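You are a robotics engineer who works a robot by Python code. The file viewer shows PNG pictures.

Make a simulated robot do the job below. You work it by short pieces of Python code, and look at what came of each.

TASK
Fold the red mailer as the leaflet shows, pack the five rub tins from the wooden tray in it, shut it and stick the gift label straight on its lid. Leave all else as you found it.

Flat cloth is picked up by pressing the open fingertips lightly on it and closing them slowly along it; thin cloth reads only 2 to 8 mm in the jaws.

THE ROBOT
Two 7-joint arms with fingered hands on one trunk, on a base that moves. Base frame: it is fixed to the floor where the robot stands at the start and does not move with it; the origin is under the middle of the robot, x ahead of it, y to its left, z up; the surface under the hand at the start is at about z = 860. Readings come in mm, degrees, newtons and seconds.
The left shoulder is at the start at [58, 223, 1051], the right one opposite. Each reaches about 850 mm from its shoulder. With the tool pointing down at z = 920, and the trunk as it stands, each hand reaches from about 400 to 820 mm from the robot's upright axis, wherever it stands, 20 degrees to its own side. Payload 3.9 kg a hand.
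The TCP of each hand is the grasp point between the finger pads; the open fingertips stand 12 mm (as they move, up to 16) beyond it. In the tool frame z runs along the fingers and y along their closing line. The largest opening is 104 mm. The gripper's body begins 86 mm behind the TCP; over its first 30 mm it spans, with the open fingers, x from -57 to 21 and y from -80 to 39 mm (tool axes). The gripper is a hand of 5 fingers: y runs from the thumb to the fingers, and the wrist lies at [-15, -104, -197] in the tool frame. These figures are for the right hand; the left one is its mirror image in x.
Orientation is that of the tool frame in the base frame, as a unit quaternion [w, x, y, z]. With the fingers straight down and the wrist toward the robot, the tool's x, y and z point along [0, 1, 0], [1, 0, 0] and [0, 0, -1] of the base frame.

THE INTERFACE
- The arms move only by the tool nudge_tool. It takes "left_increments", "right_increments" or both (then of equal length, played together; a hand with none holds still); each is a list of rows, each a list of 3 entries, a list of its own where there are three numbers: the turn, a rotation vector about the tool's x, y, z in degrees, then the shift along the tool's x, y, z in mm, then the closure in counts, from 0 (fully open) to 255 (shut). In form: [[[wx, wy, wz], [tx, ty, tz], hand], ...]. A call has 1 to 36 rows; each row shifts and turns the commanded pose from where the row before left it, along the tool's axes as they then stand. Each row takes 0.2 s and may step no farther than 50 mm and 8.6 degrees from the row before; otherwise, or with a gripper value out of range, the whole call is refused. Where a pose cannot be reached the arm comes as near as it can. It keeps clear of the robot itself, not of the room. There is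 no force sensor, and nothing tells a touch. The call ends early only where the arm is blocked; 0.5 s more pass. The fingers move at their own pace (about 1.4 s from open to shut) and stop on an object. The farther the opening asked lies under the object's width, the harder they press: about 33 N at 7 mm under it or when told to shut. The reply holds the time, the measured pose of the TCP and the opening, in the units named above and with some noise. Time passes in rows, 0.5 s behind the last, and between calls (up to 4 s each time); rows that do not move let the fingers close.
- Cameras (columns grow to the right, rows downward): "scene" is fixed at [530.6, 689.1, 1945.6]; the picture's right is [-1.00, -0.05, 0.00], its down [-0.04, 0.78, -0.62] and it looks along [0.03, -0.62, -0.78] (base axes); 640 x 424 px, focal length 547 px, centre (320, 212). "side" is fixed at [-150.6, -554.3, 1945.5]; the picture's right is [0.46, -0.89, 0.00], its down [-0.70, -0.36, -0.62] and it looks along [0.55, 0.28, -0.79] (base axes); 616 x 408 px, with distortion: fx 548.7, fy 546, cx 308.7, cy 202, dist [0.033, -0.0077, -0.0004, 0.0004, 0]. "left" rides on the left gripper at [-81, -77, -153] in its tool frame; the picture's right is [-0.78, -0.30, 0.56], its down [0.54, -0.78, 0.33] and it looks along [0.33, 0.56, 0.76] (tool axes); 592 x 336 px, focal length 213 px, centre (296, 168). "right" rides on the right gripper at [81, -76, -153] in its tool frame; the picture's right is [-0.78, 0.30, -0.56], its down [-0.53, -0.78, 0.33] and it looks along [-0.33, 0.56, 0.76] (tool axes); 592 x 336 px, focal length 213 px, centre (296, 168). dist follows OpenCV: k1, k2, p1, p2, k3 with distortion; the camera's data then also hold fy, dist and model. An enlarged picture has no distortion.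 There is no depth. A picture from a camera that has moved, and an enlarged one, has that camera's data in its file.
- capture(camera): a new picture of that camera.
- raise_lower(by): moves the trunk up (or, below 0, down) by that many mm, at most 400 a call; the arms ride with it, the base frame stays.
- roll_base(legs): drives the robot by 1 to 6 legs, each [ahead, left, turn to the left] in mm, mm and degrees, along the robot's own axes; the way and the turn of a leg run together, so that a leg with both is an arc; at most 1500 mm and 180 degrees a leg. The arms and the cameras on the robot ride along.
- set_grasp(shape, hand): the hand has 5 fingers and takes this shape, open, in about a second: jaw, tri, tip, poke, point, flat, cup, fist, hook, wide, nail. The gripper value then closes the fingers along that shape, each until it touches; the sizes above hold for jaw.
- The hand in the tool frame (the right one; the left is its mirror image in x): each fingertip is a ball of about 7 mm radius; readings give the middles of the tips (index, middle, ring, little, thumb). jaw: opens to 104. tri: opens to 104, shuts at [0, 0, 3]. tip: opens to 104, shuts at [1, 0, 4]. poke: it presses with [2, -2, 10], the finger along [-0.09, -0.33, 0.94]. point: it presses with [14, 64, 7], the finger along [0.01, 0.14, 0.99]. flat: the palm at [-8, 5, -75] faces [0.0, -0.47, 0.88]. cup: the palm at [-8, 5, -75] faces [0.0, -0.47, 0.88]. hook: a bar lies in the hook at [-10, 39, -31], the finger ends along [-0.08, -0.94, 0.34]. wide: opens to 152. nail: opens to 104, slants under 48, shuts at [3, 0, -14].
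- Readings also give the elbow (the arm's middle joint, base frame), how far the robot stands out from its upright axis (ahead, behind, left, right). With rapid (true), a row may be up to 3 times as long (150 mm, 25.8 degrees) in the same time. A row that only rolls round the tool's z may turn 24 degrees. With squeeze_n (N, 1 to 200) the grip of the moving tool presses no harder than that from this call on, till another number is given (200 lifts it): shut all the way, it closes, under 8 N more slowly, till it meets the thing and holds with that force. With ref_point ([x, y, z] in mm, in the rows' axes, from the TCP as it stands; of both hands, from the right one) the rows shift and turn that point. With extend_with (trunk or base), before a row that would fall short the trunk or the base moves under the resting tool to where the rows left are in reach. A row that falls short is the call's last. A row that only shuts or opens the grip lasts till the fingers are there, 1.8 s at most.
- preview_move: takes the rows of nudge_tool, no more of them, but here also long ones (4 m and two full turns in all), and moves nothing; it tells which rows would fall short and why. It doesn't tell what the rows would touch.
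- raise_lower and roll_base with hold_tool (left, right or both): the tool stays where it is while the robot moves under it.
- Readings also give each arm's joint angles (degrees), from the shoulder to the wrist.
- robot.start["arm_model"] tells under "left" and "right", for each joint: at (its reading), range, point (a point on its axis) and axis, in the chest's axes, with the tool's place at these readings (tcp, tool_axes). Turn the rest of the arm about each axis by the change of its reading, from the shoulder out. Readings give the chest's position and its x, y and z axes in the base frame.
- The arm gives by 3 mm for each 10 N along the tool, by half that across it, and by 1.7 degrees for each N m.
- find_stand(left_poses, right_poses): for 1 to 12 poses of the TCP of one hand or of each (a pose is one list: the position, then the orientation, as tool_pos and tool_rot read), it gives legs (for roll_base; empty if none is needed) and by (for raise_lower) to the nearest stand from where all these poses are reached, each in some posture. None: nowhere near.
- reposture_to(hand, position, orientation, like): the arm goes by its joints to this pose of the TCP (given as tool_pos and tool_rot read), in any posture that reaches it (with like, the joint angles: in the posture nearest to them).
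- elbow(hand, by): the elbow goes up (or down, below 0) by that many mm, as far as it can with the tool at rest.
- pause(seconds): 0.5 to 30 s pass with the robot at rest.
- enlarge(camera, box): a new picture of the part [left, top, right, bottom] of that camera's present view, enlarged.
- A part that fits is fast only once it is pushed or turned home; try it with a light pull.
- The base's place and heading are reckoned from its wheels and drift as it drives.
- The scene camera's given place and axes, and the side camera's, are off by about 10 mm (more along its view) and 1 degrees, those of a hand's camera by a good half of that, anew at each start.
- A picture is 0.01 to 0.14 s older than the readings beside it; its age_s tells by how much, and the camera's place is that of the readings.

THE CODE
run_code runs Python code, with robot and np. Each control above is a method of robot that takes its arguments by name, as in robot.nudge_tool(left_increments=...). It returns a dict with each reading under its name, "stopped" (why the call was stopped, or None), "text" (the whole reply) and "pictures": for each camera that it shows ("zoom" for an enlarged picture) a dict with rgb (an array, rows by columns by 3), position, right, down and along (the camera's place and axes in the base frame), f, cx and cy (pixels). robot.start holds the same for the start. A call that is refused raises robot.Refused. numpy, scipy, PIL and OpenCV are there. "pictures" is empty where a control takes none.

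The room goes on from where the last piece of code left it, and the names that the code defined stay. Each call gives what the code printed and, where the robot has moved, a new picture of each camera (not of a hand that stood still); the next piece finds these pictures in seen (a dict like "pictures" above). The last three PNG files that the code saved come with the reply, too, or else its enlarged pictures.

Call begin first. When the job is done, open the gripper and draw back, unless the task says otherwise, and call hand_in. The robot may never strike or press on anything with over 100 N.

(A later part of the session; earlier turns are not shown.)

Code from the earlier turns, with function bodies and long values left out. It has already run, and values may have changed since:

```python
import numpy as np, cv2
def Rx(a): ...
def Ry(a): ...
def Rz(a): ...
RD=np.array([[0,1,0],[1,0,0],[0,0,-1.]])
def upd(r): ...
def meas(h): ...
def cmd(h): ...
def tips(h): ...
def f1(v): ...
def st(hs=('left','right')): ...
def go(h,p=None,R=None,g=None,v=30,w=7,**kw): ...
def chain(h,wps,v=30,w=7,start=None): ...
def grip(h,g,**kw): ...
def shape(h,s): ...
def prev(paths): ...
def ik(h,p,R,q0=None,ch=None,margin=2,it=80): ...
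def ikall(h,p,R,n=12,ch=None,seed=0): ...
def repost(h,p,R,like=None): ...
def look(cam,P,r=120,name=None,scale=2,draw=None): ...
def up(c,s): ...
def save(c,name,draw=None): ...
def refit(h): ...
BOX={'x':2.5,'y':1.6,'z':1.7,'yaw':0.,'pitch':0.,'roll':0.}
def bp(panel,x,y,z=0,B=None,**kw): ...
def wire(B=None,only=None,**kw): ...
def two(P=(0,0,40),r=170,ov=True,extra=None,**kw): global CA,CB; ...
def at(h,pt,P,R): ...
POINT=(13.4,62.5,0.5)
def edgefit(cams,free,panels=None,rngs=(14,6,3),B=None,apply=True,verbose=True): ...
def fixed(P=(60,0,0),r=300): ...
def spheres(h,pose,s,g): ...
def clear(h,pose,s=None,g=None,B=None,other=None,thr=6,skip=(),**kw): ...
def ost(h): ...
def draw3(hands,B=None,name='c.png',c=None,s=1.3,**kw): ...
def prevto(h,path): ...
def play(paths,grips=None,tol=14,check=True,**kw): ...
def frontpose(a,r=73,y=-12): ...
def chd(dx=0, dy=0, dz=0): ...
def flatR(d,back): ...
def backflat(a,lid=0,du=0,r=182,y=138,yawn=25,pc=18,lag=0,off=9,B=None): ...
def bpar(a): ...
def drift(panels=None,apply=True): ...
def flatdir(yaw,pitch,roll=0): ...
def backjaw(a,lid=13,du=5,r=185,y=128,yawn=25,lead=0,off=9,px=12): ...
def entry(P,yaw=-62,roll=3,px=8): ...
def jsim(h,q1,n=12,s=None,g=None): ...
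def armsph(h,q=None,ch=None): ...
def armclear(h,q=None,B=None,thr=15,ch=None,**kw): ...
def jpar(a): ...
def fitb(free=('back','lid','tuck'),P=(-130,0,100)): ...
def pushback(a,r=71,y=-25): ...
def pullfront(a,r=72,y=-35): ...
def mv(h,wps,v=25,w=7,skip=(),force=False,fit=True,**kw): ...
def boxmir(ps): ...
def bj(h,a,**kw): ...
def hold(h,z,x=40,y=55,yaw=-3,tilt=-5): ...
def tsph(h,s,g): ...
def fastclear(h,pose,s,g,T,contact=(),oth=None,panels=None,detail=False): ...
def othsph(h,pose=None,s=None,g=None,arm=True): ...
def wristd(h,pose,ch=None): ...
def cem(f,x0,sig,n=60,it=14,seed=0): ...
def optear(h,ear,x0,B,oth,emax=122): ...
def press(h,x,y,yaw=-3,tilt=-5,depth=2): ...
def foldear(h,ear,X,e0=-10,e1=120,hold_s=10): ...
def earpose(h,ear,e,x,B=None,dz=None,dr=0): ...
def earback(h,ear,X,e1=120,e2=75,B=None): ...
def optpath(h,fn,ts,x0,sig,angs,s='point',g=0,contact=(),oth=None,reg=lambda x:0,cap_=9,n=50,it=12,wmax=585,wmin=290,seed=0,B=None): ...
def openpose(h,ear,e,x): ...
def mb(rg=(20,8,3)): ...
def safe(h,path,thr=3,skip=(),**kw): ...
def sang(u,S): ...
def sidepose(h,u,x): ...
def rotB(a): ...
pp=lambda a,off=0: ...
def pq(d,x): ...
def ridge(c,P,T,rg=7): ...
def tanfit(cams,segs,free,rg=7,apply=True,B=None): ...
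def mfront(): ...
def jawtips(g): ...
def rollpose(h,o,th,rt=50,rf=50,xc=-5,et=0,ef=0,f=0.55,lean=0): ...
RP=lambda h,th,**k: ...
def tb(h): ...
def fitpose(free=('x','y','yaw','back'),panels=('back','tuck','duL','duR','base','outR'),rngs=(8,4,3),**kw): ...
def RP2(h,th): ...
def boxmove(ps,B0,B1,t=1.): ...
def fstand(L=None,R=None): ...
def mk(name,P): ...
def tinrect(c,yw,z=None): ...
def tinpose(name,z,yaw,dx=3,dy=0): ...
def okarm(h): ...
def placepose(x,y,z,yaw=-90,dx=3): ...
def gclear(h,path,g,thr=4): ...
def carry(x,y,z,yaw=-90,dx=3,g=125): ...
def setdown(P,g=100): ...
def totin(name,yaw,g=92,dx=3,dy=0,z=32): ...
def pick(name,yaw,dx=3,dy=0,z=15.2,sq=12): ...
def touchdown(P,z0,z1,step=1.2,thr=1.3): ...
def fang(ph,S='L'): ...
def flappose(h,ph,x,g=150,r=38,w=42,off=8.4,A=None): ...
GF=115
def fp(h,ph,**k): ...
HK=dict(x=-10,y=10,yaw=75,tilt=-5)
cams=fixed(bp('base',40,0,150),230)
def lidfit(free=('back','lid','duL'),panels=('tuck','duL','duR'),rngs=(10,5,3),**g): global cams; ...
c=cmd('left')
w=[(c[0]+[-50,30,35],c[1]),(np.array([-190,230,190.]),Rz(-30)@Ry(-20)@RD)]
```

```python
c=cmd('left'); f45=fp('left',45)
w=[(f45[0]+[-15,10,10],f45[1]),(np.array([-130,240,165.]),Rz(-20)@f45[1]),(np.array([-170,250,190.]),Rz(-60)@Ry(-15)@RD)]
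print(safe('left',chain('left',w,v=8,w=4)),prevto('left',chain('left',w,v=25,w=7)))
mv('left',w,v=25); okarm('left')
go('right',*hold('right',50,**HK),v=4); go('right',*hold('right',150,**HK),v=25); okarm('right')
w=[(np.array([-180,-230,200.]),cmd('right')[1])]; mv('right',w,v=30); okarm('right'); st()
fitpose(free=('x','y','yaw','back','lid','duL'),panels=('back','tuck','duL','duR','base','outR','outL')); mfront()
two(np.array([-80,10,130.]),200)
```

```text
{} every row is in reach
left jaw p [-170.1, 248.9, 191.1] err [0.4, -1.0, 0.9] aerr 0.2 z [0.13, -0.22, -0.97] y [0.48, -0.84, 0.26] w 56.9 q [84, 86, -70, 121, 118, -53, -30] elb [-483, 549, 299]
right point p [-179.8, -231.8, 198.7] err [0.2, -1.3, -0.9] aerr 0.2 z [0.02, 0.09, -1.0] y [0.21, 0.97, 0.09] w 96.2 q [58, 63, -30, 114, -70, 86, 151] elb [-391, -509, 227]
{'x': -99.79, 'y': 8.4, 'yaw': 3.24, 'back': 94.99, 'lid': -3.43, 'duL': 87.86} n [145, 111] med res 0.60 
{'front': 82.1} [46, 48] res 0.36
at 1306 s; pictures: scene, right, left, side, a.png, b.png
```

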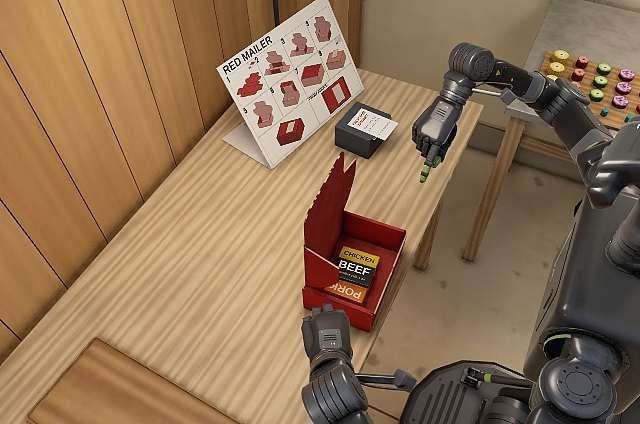

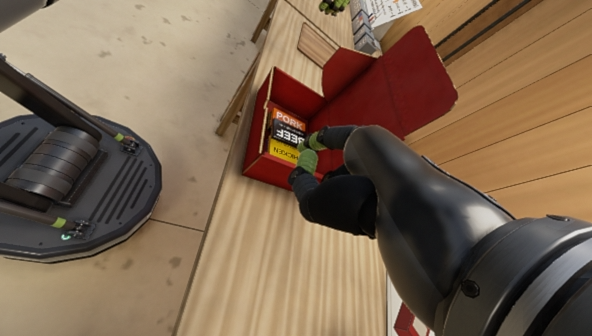

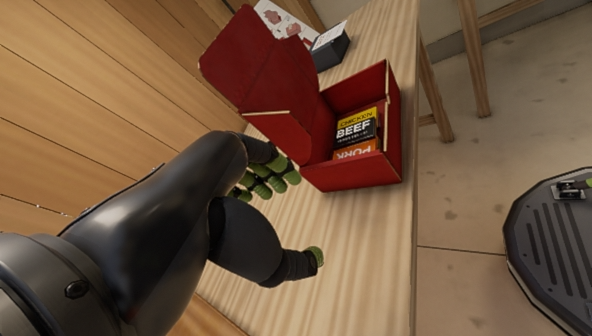

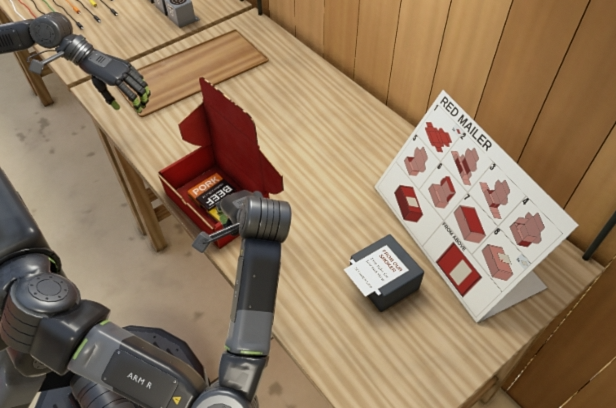

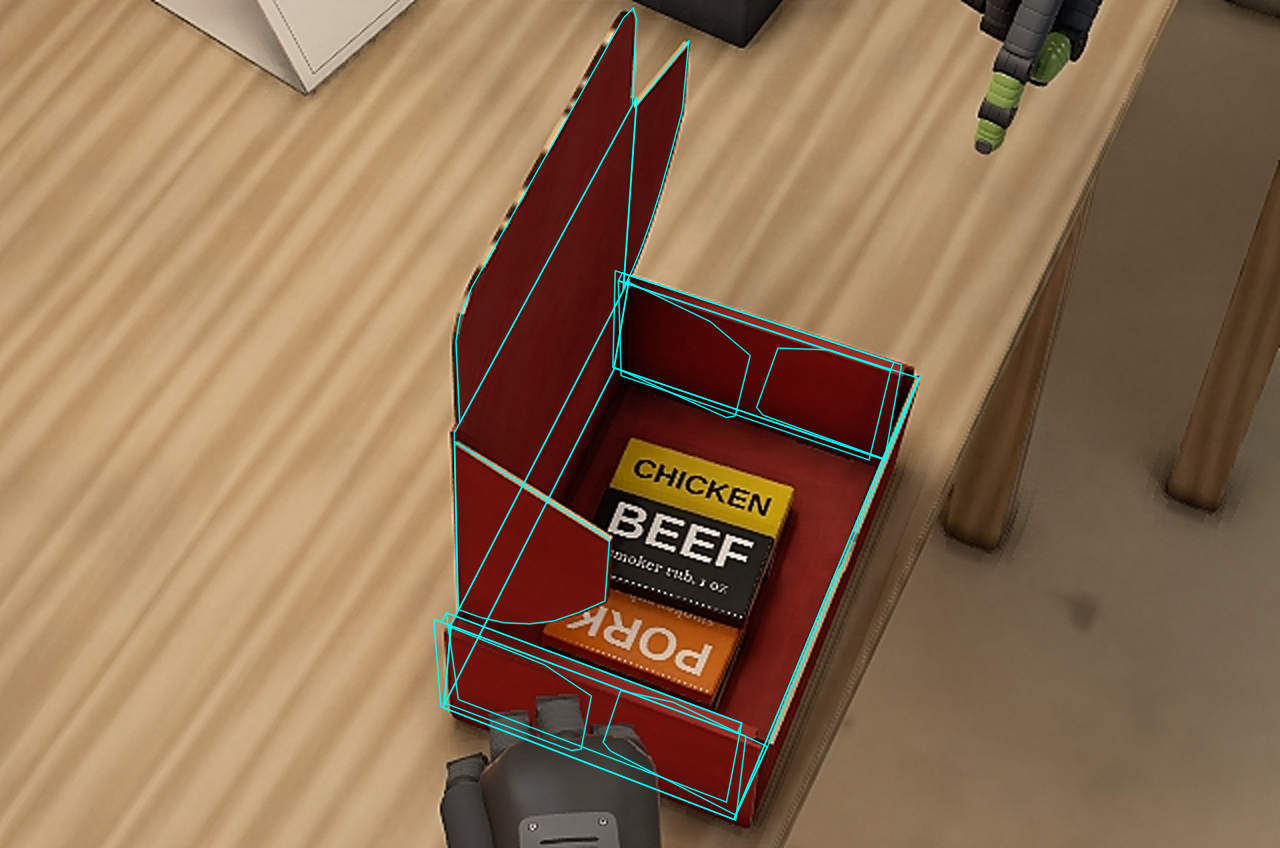

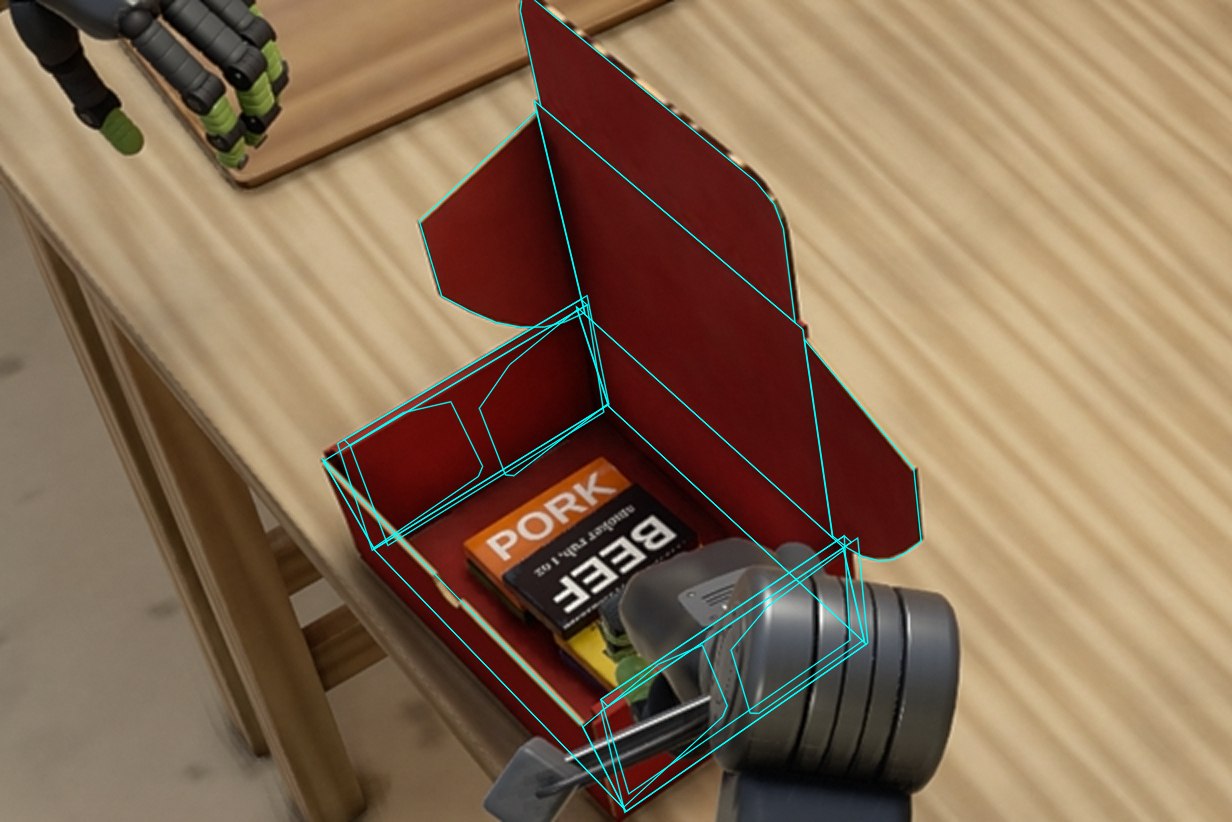

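```python
BOX.update(x=-103.5,back=92,lid=-1)
fitpose(free=('x','y','yaw','lid','duL'),panels=('back','tuck','duL','duR','base','outR','outL'),rngs=(5,3,3)); mfront()
save(CA,'a.png',wire())
for (x,y,yaw,tilt) in [(-25,10,60,-5),(-25,10,75,-5),(-25,15,70,-10),(-28,15,80,-5),(-20,15,55,-5),(-28,10,70,0)]:
    H_=hold('left',36,x=x,y=y,yaw=yaw,tilt=tilt); c=clear('left',H_,'point',0,thr=20,lid=6); q,e=ik('left',*H_)
    print(x,y,yaw,tilt,sorted([(v,k) for k,v in c.items()])[:3],f1(q),round(e,1),armclear('left',q,thr=30))
```

```text
{'x': -104.39, 'y': 8.27, 'yaw': 3.22, 'lid': -0.56, 'duL': 87.81} n [131, 116] med res 0.62 
{'front': 85.2} [46, 48] res 0.38
-25 10 60 -5 [(0.2, 'front:t1'), (3.3, 'duL:palm'), (4.7, 'front:t2')] [75.4, 47.4, -86.2, 121.4, 60.0, -48.9, 23.2] 0.0 {}
-25 10 75 -5 [(-14.5, 'duL:palm'), (-7.9, 'duL:wr'), (18.6, 'front:t1')] [76.6, 46.3, -85.3, 111.9, 82.8, -46.1, -8.7] 0.0 {}
-25 15 70 -10 [(-4.9, 'duL:palm'), (7.9, 'duL:wr'), (10.2, 'front:t1')] [74.2, 48.7, -86.6, 115.8, 73.6, -39.0, 1.2] 0.0 {}
-28 15 80 -5 [(-17.4, 'duL:wr'), (-14.9, 'duL:palm')] [76.5, 44.7, -84.6, 108.8, 88.7, -47.4, -17.5] 0.2 {}
-20 15 55 -5 [(-0.3, 'front:t1'), (4.2, 'front:t2'), (9.5, 'duL:palm')] [74.6, 45.7, -85.7, 122.8, 53.5, -52.4, 32.5] 0.1 {}
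-28 10 70 0 [(-13.5, 'duL:palm'), (-6.6, 'duL:wr'), (12.0, 'front:t1')] [78.8, 44.5, -85.8, 114.7, 76.1, -52.3, 4.2] 0.0 {}
at 1306 s; pictures: a.png
```

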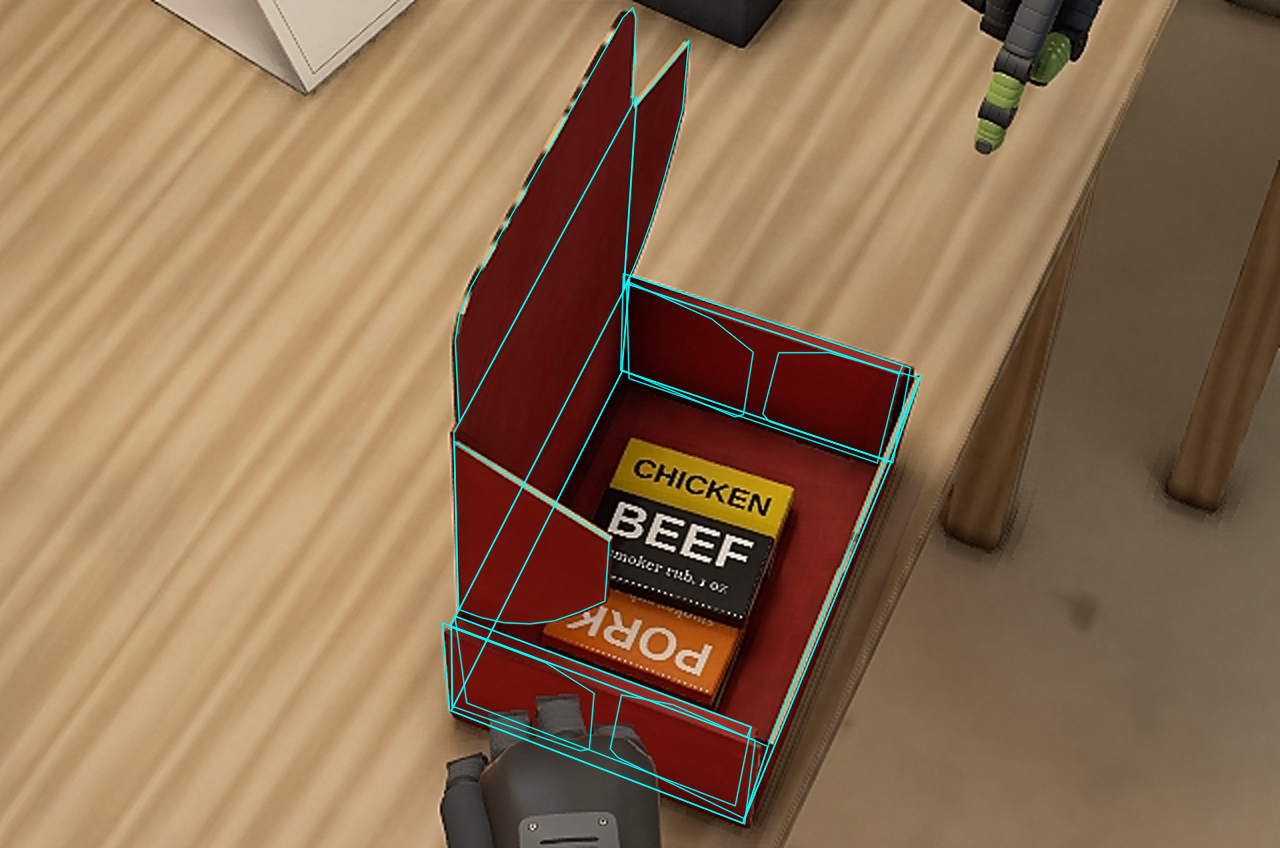

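```python
sw=[spheres('right',fp('right',ph),'jaw',GF) for ph in (70,90,105,118)]
oth=(np.vstack([s[0][::2] for s in sw]),np.concatenate([s[1][::2] for s in sw]))
def hold2(h,z,x):
    s=1 if h=='right' else -1
    return at(h,POINT,bp('base',x[0],s*x[1],z-1.7),Rz(BOX['yaw']+s*x[2])@Ry(x[3])@Rx(s*x[4])@RD)
XH=optpath('left',lambda t,x:hold2('left',42,x),[0,8],[-20,10,62,-5,0],[8,5,10,8,8],lambda t:{'lid':t},oth=oth,cap_=16,n=60,it=14,
   reg=lambda x:max(0,abs(x[0]-4)-34)+max(0,abs(x[1])-18)+0.1*abs(x[3])+0.1*abs(x[4]))
HL=hold2('left',42,XH); q,e=ik('left',*HL); print(f1(q),e,armclear('left',q,thr=30),clear('left',HL,'point',0,thr=20,lid=8))
P0=fp('right',0,off=30,A={'duR':0}); Pa=(P0[0]+[-10,-90,30],P0[1])
path=chain('right',[Pa,P0],v=50,w=8)+[fp('right',ph) for ph in range(0,119,9)]
print(len(path)); print(prev({'right':path[:36]})[:500])
print(safe('right',chain('right',[Pa,P0],v=8,w=4),s='jaw',g=GF))
print(ik('right',*Pa),[(round(a),f1(b)) for a,b,c in ikall('right',*P0)][:6])
```

```text
[-15.0, 8.5, 40.1, 11.5, -0.9] ([(18.3, 'front:t1'), (17.9, 'duL:palm')], 0.0)
[83.9, 34.4, -86.2, 118.5, 63.5, -75.9, 48.7] 0.10990636505725107 {} {'duL:palm': 17.9, 'front:t1': 18.3, 'front:t2': 18.4}
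25
every row is in reach
right fingertips at the last pose, as now bent (base frame): [[507.0, -79.0, 993.0], [427.0, -36.0, 1014.0], [413.0, -38.0, 1007.0], [403.0, -42.0, 1000.0], [480.0, -56.0, 1015.0]]
{}
(array([ 54.61881643,  50.52437696, -36.26479958,  72.05997967,
       -57.196992  ,  72.30191789, 170.        ]), 0.030308158669664968) [(39, [44.8, 31.4, -17.1, 77.8, 97.1, -76.0, -0.2]), (9, [109.2, -9.9, 137.7, 77.9, -68.3, -100.1, -78.3]), (3, [107.7, 45.3, -134.7, 77.9, -161.4, -44.7, -52.8]), (3, [112.2, 41.4, -144.5, 77.8, 29.8, 47.0, 120.2]), (2, [61.6, 48.6, -56.8, 77.8, -51.3, 54.8, 170.0]), (2, [-64.0, 143.6, 25.5, 77.8, 41.6, 50.6, 113.4])]
at 1306 s; pictures: scene, side
```

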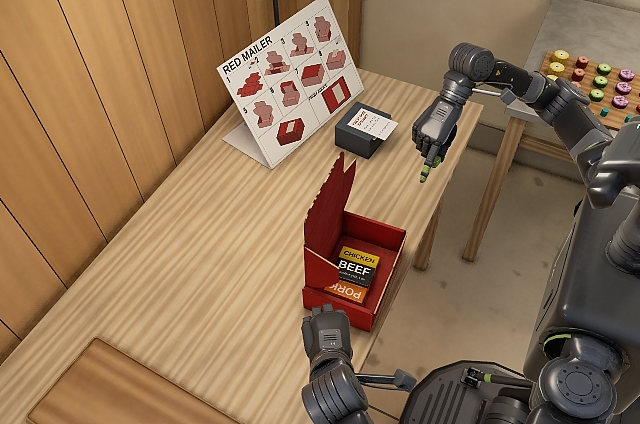

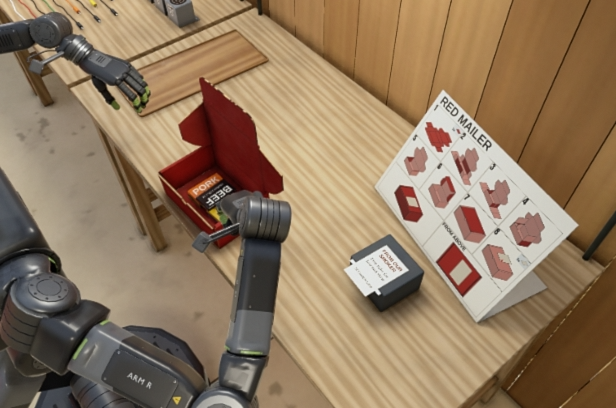

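```python
Pf=(np.array([-250,-400,270.]),Rz(60)@Ry(-35)@RD)
mv('right',[Pf],v=35); st('right')
sol=ikall('right',*Pf,n=20); print([(round(a),f1(b)) for a,b,c in sol][:8])
q1,e=ik('right',*Pf,q0=[70,70,-65,110,130,-45,-18]); print(f1(q1),e)
print(jsim('right',q1))
```

```text
right point p [-248.7, -397.8, 268.4] err [1.0, 1.6, -1.2] aerr 0.3 z [0.29, 0.49, -0.82] y [0.41, 0.71, 0.57] w 96.2 q [55, 117, -55, 106, -2, 66, 92] elb [-630, -523, 389]
[(37, [91.5, 109.7, -76.4, 105.1, -20.6, 70.3, 110.5]), (31, [54.4, 116.5, -55.4, 105.1, -2.1, 66.9, 92.6]), (28, [-13.9, 64.6, 57.0, 105.1, -46.6, 86.8, 135.4]), (26, [42.9, 120.6, -51.1, 105.1, 6.1, 67.2, 84.6]), (26, [143.9, 111.0, -110.7, 105.1, -38.4, 79.7, 127.6]), (26, [-7.9, 62.8, 54.4, 105.1, -49.1, 89.4, 137.8]), (21, [0.4, 59.7, 51.4, 105.1, 127.3, -93.6, -38.9]), (20, [-41.8, 69.7, 72.8, 105.1, 143.5, -78.3, -54.2])]
[85.1, 110.3, -72.3, 105.1, 162.0, -69.5, -72.0] 0.05087473151393257
0.00 [-250, -396, 270] low m2 [-249, -414, 296] elb [-634, -521, 391] wr [-337, -575, 372] {}
0.09 [-197, -410, 321] low wr [-345, -569, 370] elb [-636, -523, 384] wr [-338, -576, 371] {}
0.18 [-157, -448, 363] low wr [-344, -569, 368] elb [-638, -524, 377] wr [-339, -577, 371] {}
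0.27 [-131, -499, 385] low wr [-342, -569, 368] elb [-639, -526, 370] wr [-340, -578, 370] {}
0.36 [-119, -550, 381] low wr [-341, -569, 368] elb [-639, -527, 363] wr [-341, -579, 370] {}
0.45 [-118, -586, 355] low wr [-339, -570, 368] elb [-639, -528, 356] wr [-341, -580, 369] {}
0.55 [-124, -599, 315] low wr [-339, -570, 368] elb [-639, -530, 349] wr [-341, -580, 369] {}
0.64 [-138, -586, 274] low m2 [-155, -592, 300] elb [-638, -531, 343] wr [-340, -580, 369] {}
0.73 [-157, -550, 244] low m2 [-168, -559, 272] elb [-637, -532, 337] wr [-339, -580, 369] {}
0.82 [-182, -500, 232] low i3 [-134, -464, 256] elb [-635, -533, 330] wr [-338, -580, 370] {}
0.91 [-213, -446, 241] low m2 [-214, -462, 268] elb [-633, -534, 325] wr [-337, -579, 370] {}
1.00 [-249, -399, 270] low m2 [-249, -418, 295] elb [-631, -535, 319] wr [-336, -579, 371] {}
None
at 1309 s; pictures: scene, right, side
```

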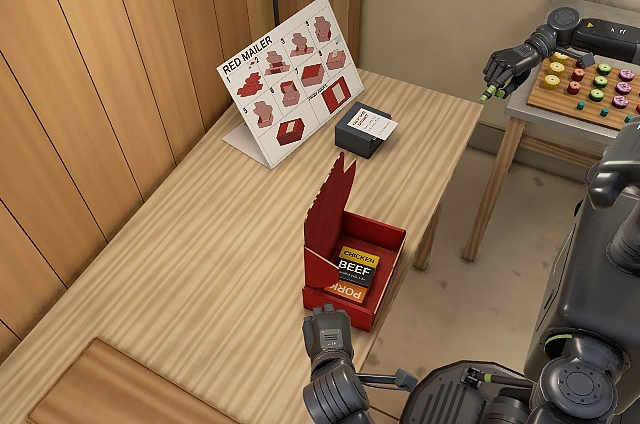

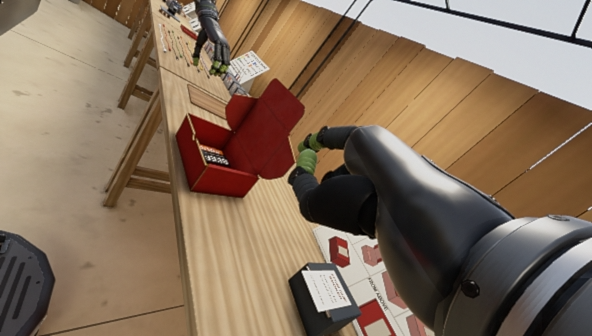

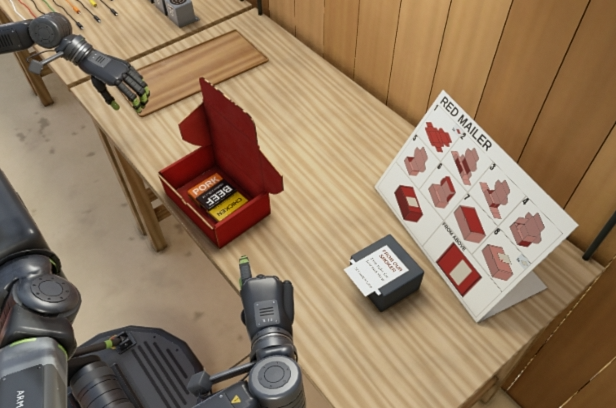

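```python
Pt=(np.array([-230,-340,250.]),Rz(40)@Ry(-10)@RD)
q1,e=ik('right',*Pt,q0=[75,80,-65,115,120,-55,-18]); print(f1(q1),e); jsim('right',q1,n=7)
repost('right',*Pt,like=q1); st('right')
shape('right','jaw'); grip('right',GF); shape('left','point')
HLa=(HL[0]+[-10,0,110],HL[1])
print(prevto('left',chain('left',[HLa],v=30,w=7)), safe('left',chain('left',[(np.array([-200,150,190.]),HL[1]),HLa],v=8,w=4)))
path=chain('right',[Pa,P0],v=50,w=8)+[fp('right',ph) for ph in range(0,119,9)]
print(len(path)); print(prev({'right':path[:36]})[:200]); print(safe('right',chain('right',[Pa,P0],v=8,w=4)))
```

```text
[84.4, 102.3, -56.4, 124.9, 118.3, -63.9, -14.8] 0.06480680577758223
0.00 [-250, -396, 270] low m2 [-249, -414, 296] elb [-634, -521, 391] wr [-337, -575, 372] {}
0.17 [-172, -398, 348] low wr [-336, -546, 374] elb [-631, -527, 375] wr [-329, -554, 376] {}
0.33 [-124, -432, 395] low wr [-327, -523, 381] elb [-626, -532, 361] wr [-324, -532, 382] {}
0.50 [-102, -461, 387] low wr [-321, -499, 391] elb [-619, -536, 347] wr [-320, -509, 391] {}
0.67 [-107, -452, 339] low wr [-319, -476, 402] elb [-610, -540, 336] wr [-319, -486, 402] {}
0.83 [-148, -402, 284] low i3 [-99, -372, 311] elb [-599, -543, 326] wr [-320, -463, 413] {}
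1.00 [-230, -339, 249] low i3 [-191, -290, 260] elb [-588, -545, 319] wr [-325, -439, 425] {}
right point p [-230.7, -340.1, 249.6] err [0.0, 0.0, 0.0] aerr 0.0 z [0.13, 0.11, -0.98] y [0.75, 0.64, 0.17] w 96.2 q [80, 103, -52, 125, 119, -63, -15] elb [-590, -548, 324]
every row is in reach {}
23
every row is in reach
right fingertips at the last pose, as now bent (base frame): [[496.0, -58.0, 987.0], [485.0, -61.0, 974.0], [473.0, -67.0, 965.0], [454.0, -76.0, 962.0], [466.0, 8.0, 983.0]]
{}
at 1317 s; pictures: scene, right, left, side
```

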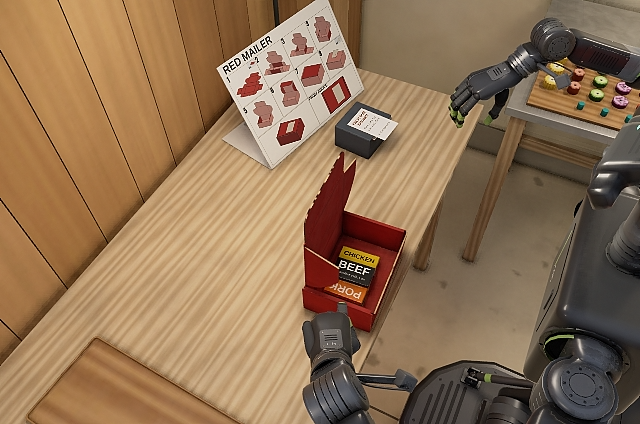

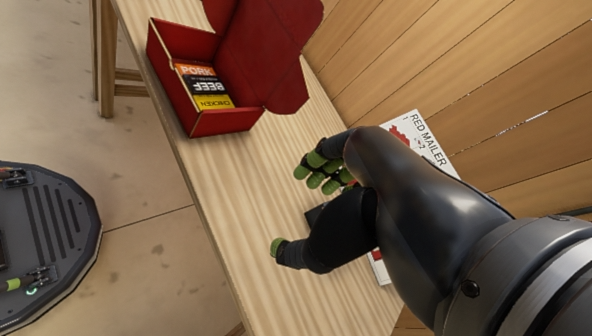

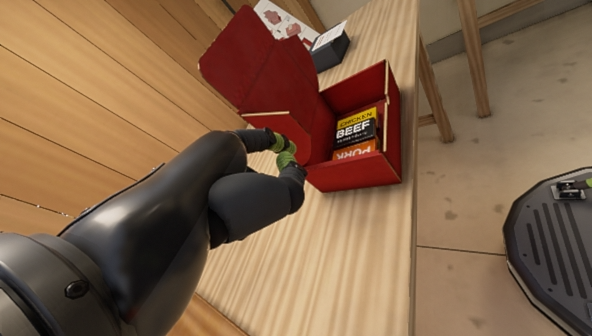

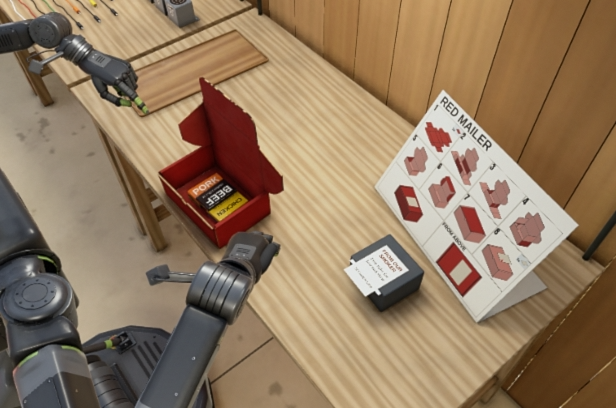

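```python
mv('left',[(np.array([-200,150,190.]),HL[1]),HLa],v=30); okarm('left')
mv('left',[hold2('left',62,XH)],v=20); okarm('left')
mv('right',[Pa],v=35,w=8); okarm('right'); refit('right'); mv('right',[P0],v=20); okarm('right')
for z in (47,43,40,36):
    go('left',*hold2('left',z,XH),v=3); print(z,f1(meas('left')[0]-cmd('left')[0]),f1(tips('left')[0]))
st(); two(np.array([-80,-30,120.]),170,extra=list(tips('right')))
```

```text
47 [-1.7, -0.7, -0.5] [-121.1, -2.7, 46.9]
43 [0.3, -0.6, 1.1] [-119.1, -2.6, 44.4]
40 [-1.1, 0.6, 1.9] [-120.4, -1.5, 42.4]
36 [-0.1, -0.2, 3.9] [-118.7, -0.7, 41.5]
left point p [-159.8, 46.1, 53.0] err [-0.1, -0.2, 3.9] aerr 0.8 z [-0.14, 0.12, -0.98] y [0.79, -0.59, -0.19] w 96.0 q [90, 36, -92, 120, 65, -71, 51] elb [-252, 393, 278]
right jaw p [-20.2, -155.2, 120.3] err [0.7, -0.3, 0.4] aerr 0.2 z [-0.29, 0.75, -0.59] y [0.87, 0.47, 0.17] w 57.0 q [66, 50, -63, 79, 133, -52, -11] elb [-331, -467, 203]
at 1332 s; pictures: scene, right, left, side, a.png, b.png
```

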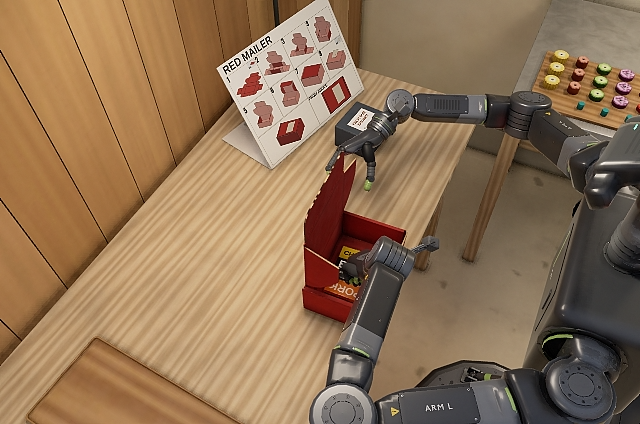

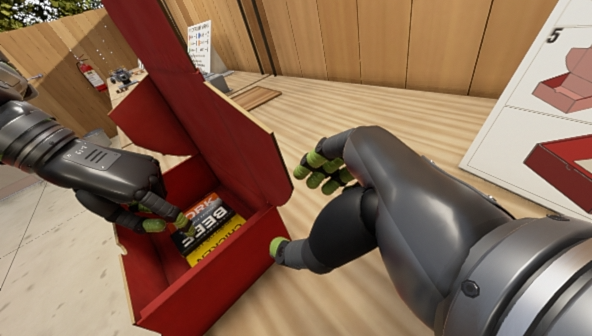

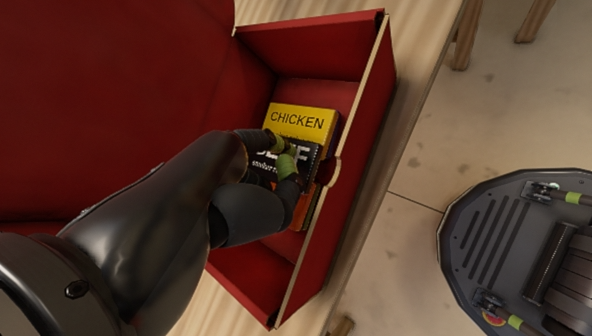

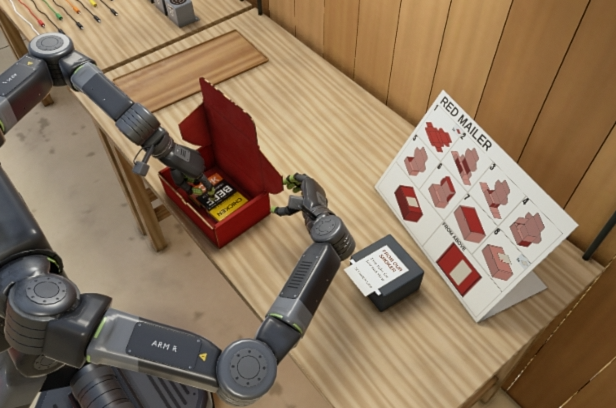

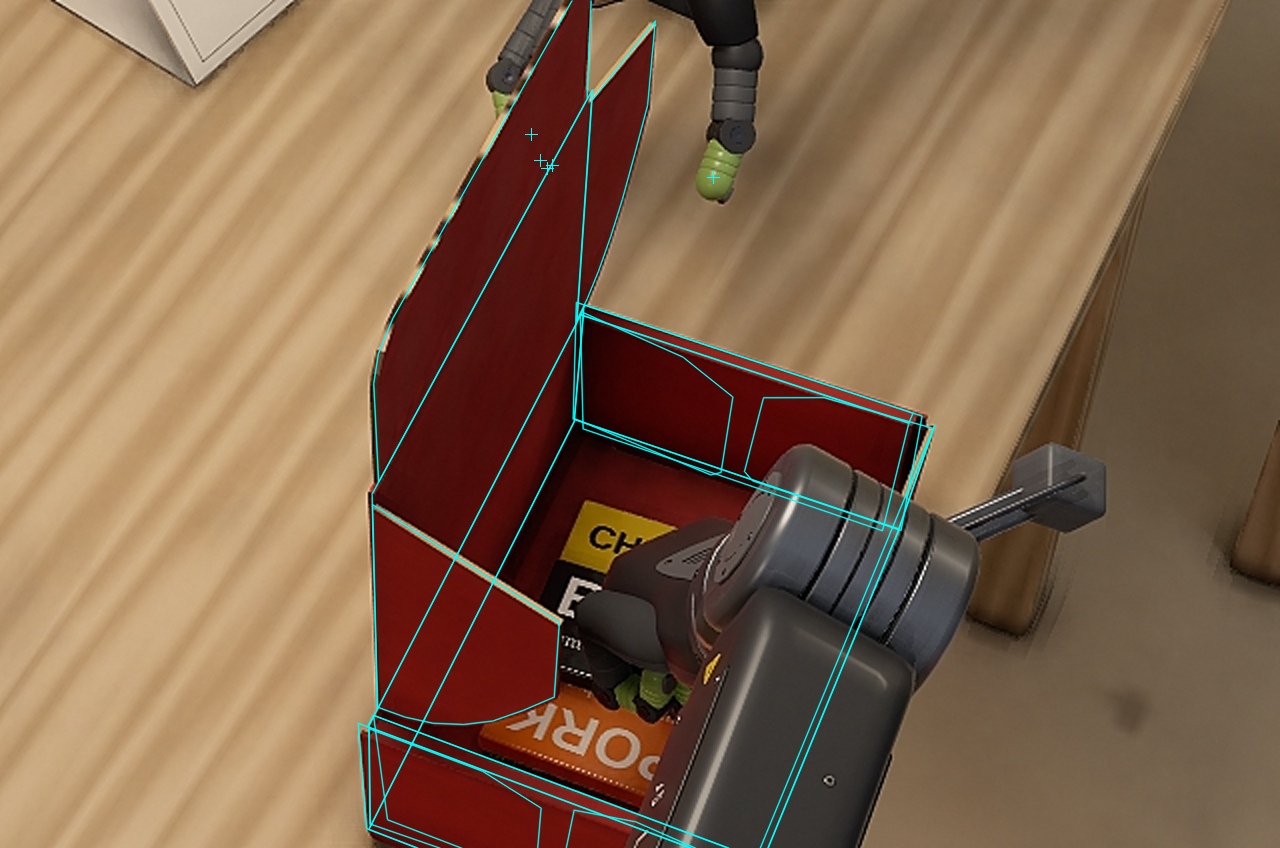

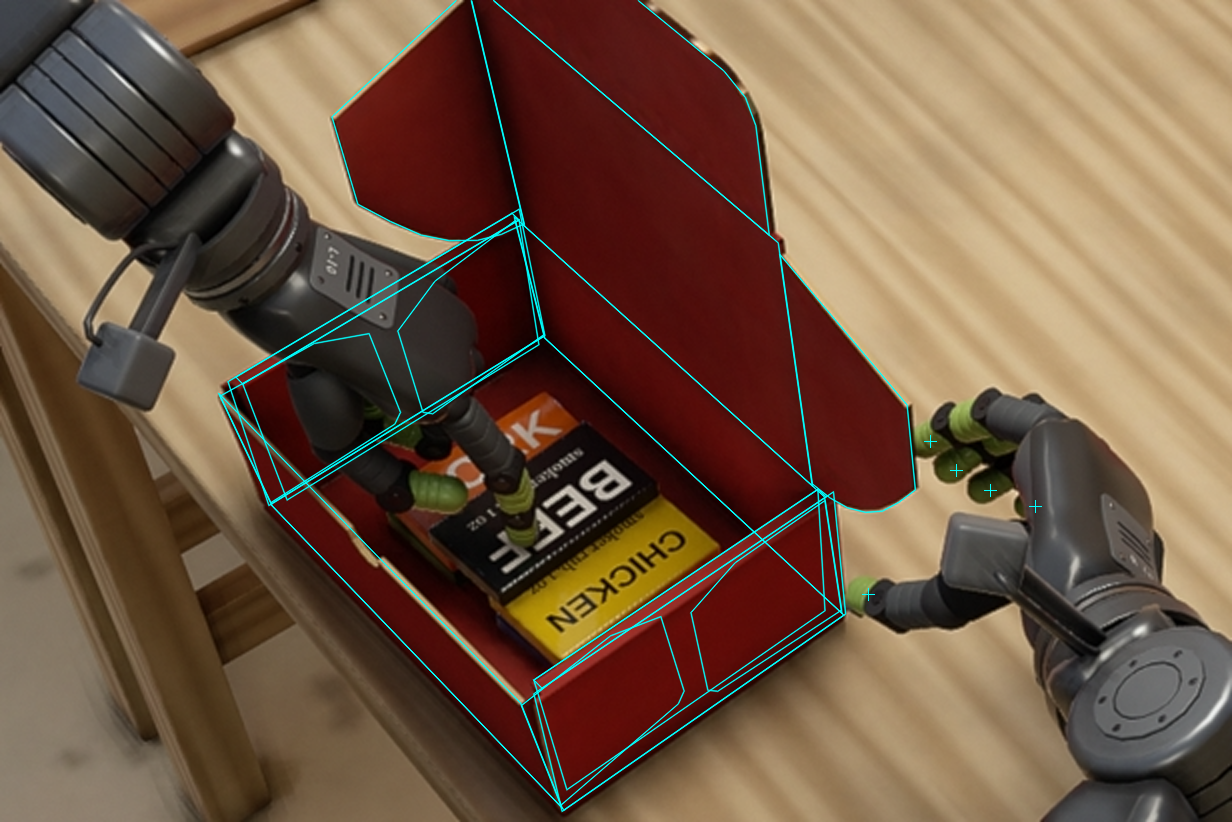

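```python
def fang(ph,S='L'): return {'du'+S:ph,'back':92,'lid':np.interp(ph,[0,25],[-0.5,0.5])}
for ph in (60,90,105,118): print(ph,{k:v for k,v in clear('right',fp('right',ph),other=ost('left'),thr=3,**fang(ph,'R')).items()})
go('right',*fp('right',0),v=8)
play({'right':[fp('right',ph) for ph in range(3,94,3)]}); st(); okarm('right')
lidfit(free=('lid','duR','duL'),lid=2,duR=88)
two(np.array([-80,-30,130.]),180,extra=list(tips('right')))
```

```text
60 {'duR:i2': 2.6, 'duR:i3': -1.2}
90 {'duR:i3': -1.1}
105 {'duR:i3': -1.0}
118 {'duR:i3': -0.8, 'other:t3-palm': 28.0}
left point p [-160.4, 44.0, 53.0] err [-0.6, -2.3, 3.9] aerr 1.1 z [-0.14, 0.12, -0.98] y [0.79, -0.59, -0.18] w 96.0 q [89, 36, -92, 120, 65, -71, 52] elb [-254, 394, 281]
right jaw p [-107.4, -86.9, 123.9] err [-3.2, -1.6, 1.4] aerr 0.5 z [0.42, 0.62, -0.66] y [0.84, -0.55, 0.03] w 57.0 q [65, 48, -74, 138, 17, -83, 134] elb [-325, -456, 194]
{'lid': 3.88, 'duR': 91.48, 'duL': 90.42} n [68, 80] med res 0.88
at 1340 s; pictures: scene, right, side, a.png, b.png
```

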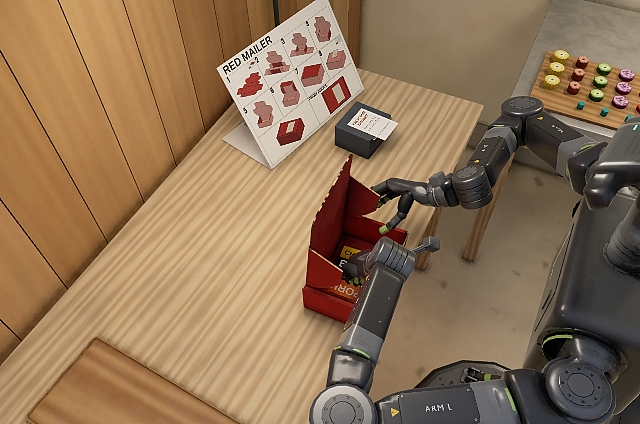

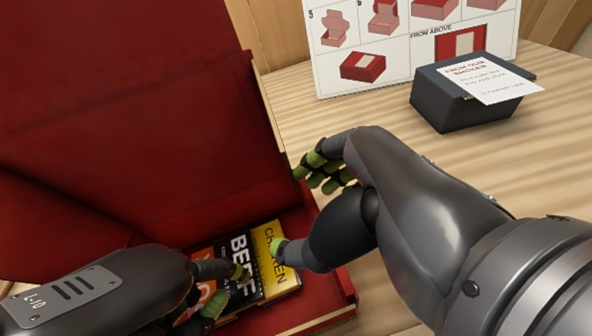

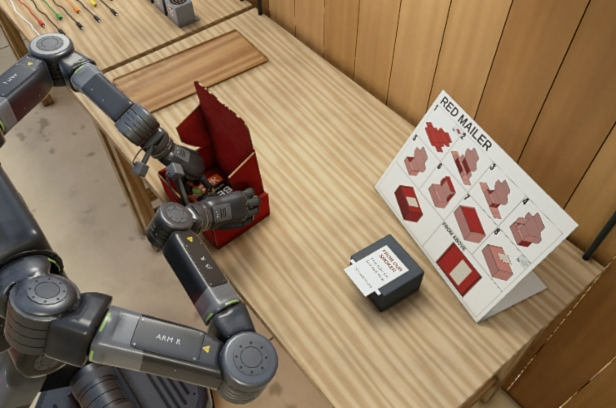

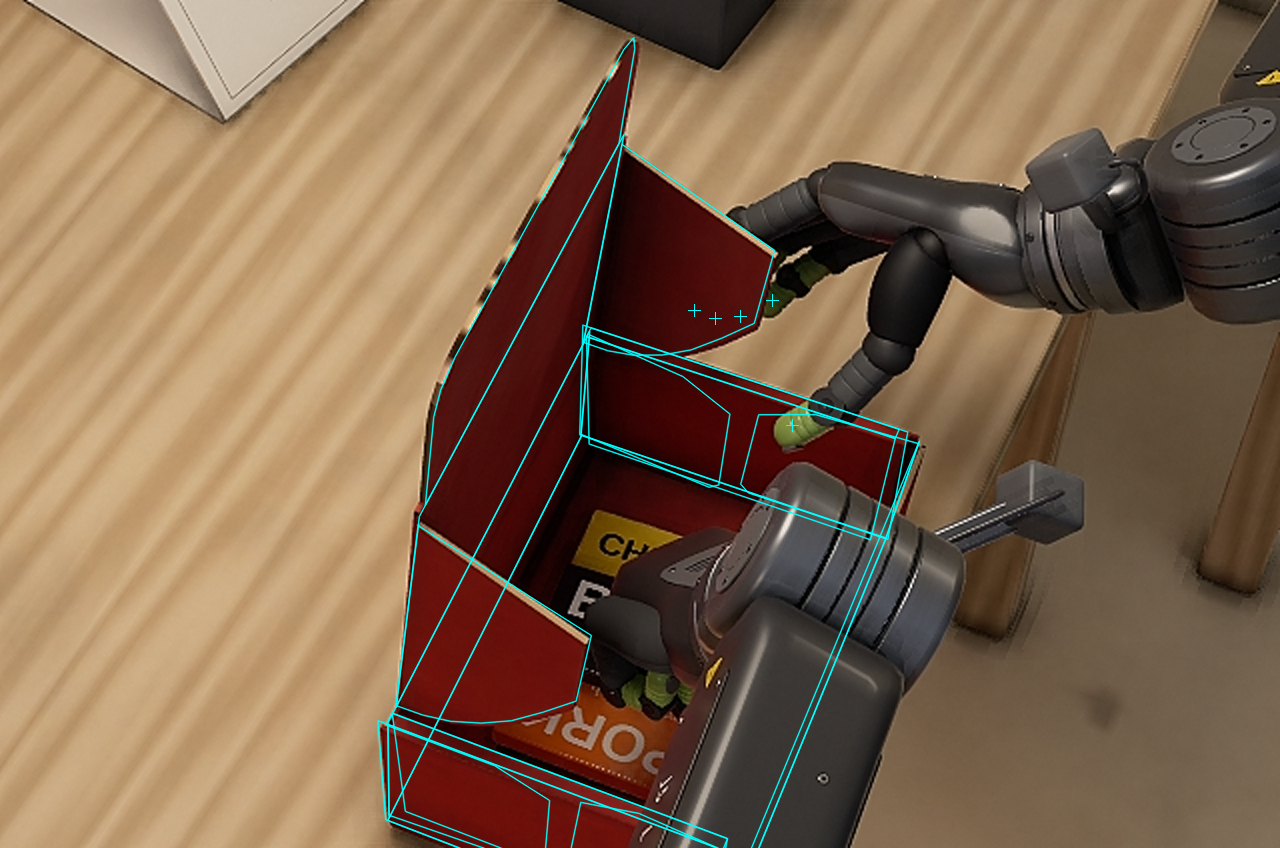

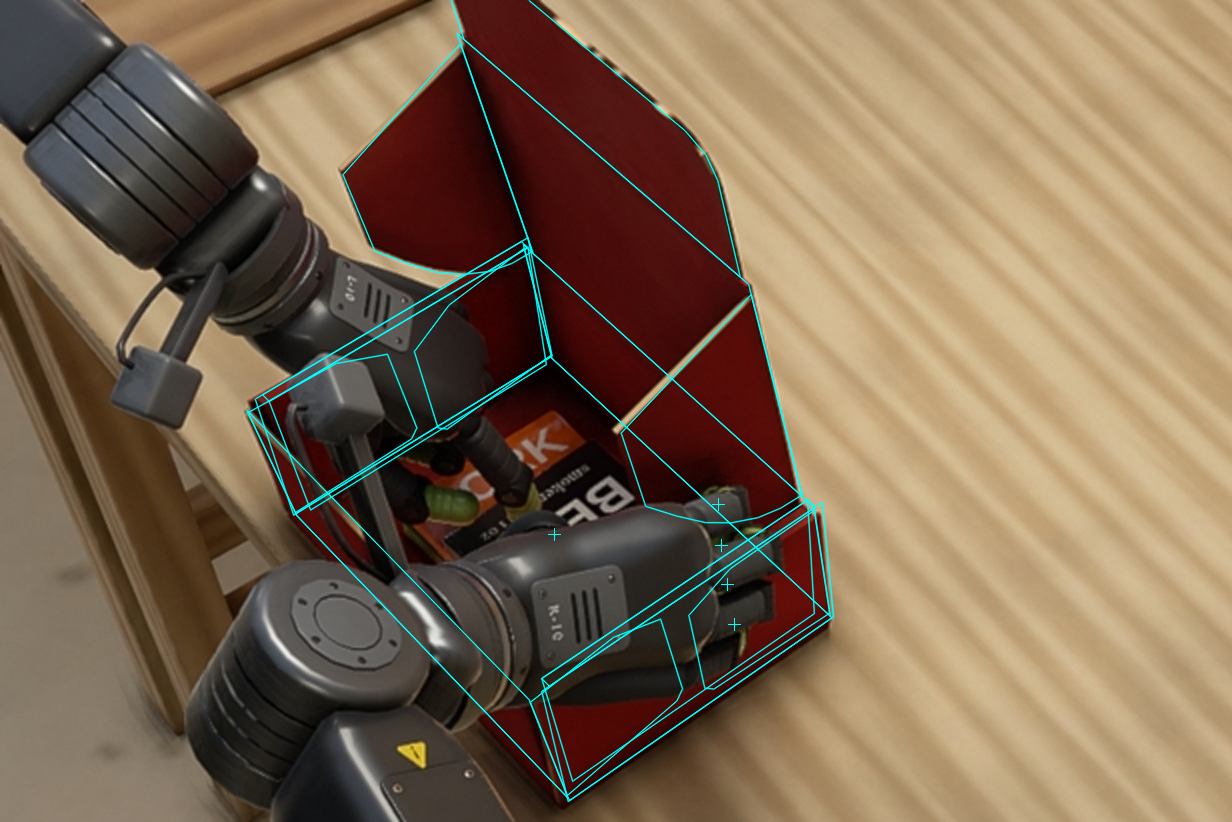

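```python
play({'right':[fp('right',ph) for ph in range(96,118,3)]}); st('right')
lidfit(free=('lid','duR','duL'),lid=0,duR=116)
two(np.array([-80,-30,130.]),180,extra=list(tips('right')))
upd(robot.pause(seconds=6))
play({'right':[fp('right',ph) for ph in range(113,60,-4)]}); st('right')
lidfit(free=('lid','duR','duL'),duR=89)
f45=fp('right',45)
w=[(f45[0]+[-15,-10,10],f45[1]),(np.array([-120,-220,165.]),Rz(20)@f45[1]),(np.array([-170,-260,200.]),Rz(60)@Ry(-15)@RD)]
mv('right',w,v=25); okarm('right')
go('left',*hold2('left',50,XH),v=4); go('left',*HLa,v=25); okarm('left')
mv('left',[(np.array([-200,190,190.]),HL[1])],v=30); st()
fitpose(free=('x','y','yaw','lid','duL','duR'),panels=('back','tuck','duL','duR','base','outR','outL'),rngs=(6,3,3)); mfront()
c=look('side',np.array([-80,10,130.]),200,'c.png',draw=wire())
```

```text
right jaw p [-100.9, -60.1, 126.0] err [-0.5, 0.0, 2.4] aerr 0.3 z [0.53, 0.53, -0.67] y [0.71, -0.71, -0.0] w 56.7 q [65, 34, -74, 135, 14, -103, 141] elb [-279, -390, 170]
{'lid': 1.58, 'duR': 121.47, 'duL': 89.68} n [67, 82] med res 0.80 
right jaw p [-96.6, -116.4, 120.9] err [-1.1, 1.4, -0.6] aerr 0.3 z [0.25, 0.7, -0.67] y [0.96, -0.27, 0.07] w 57.2 q [67, 63, -74, 133, 29, -50, 116] elb [-384, -506, 228]
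{'lid': -0.56, 'duR': 90.03, 'duL': 89.45} n [75, 90] med res 0.85 
left point p [-200.1, 187.8, 190.8] err [-0.0, -1.7, 0.6] aerr 0.3 z [-0.15, 0.13, -0.98] y [0.78, -0.59, -0.2] w 96.1 q [102, 62, -76, 129, 93, -82, 31] elb [-363, 501, 330]
right jaw p [-169.6, -258.5, 199.7] err [0.2, 1.4, -0.0] aerr 0.2 z [0.13, 0.23, -0.97] y [0.48, 0.84, 0.26] w 57.2 q [82, 85, -66, 119, 120, -55, -31] elb [-487, -551, 297]
{'x': -105.21, 'y': 7.98, 'yaw': 2.56, 'lid': -0.79, 'duL': 87.48, 'duR': 92.97} n [125, 125] med res 0.58 
{'front': 84.8} [23, 48] res 0.11
at 1362 s; pictures: scene, right, left, side, a.png, b.png, c.png
```

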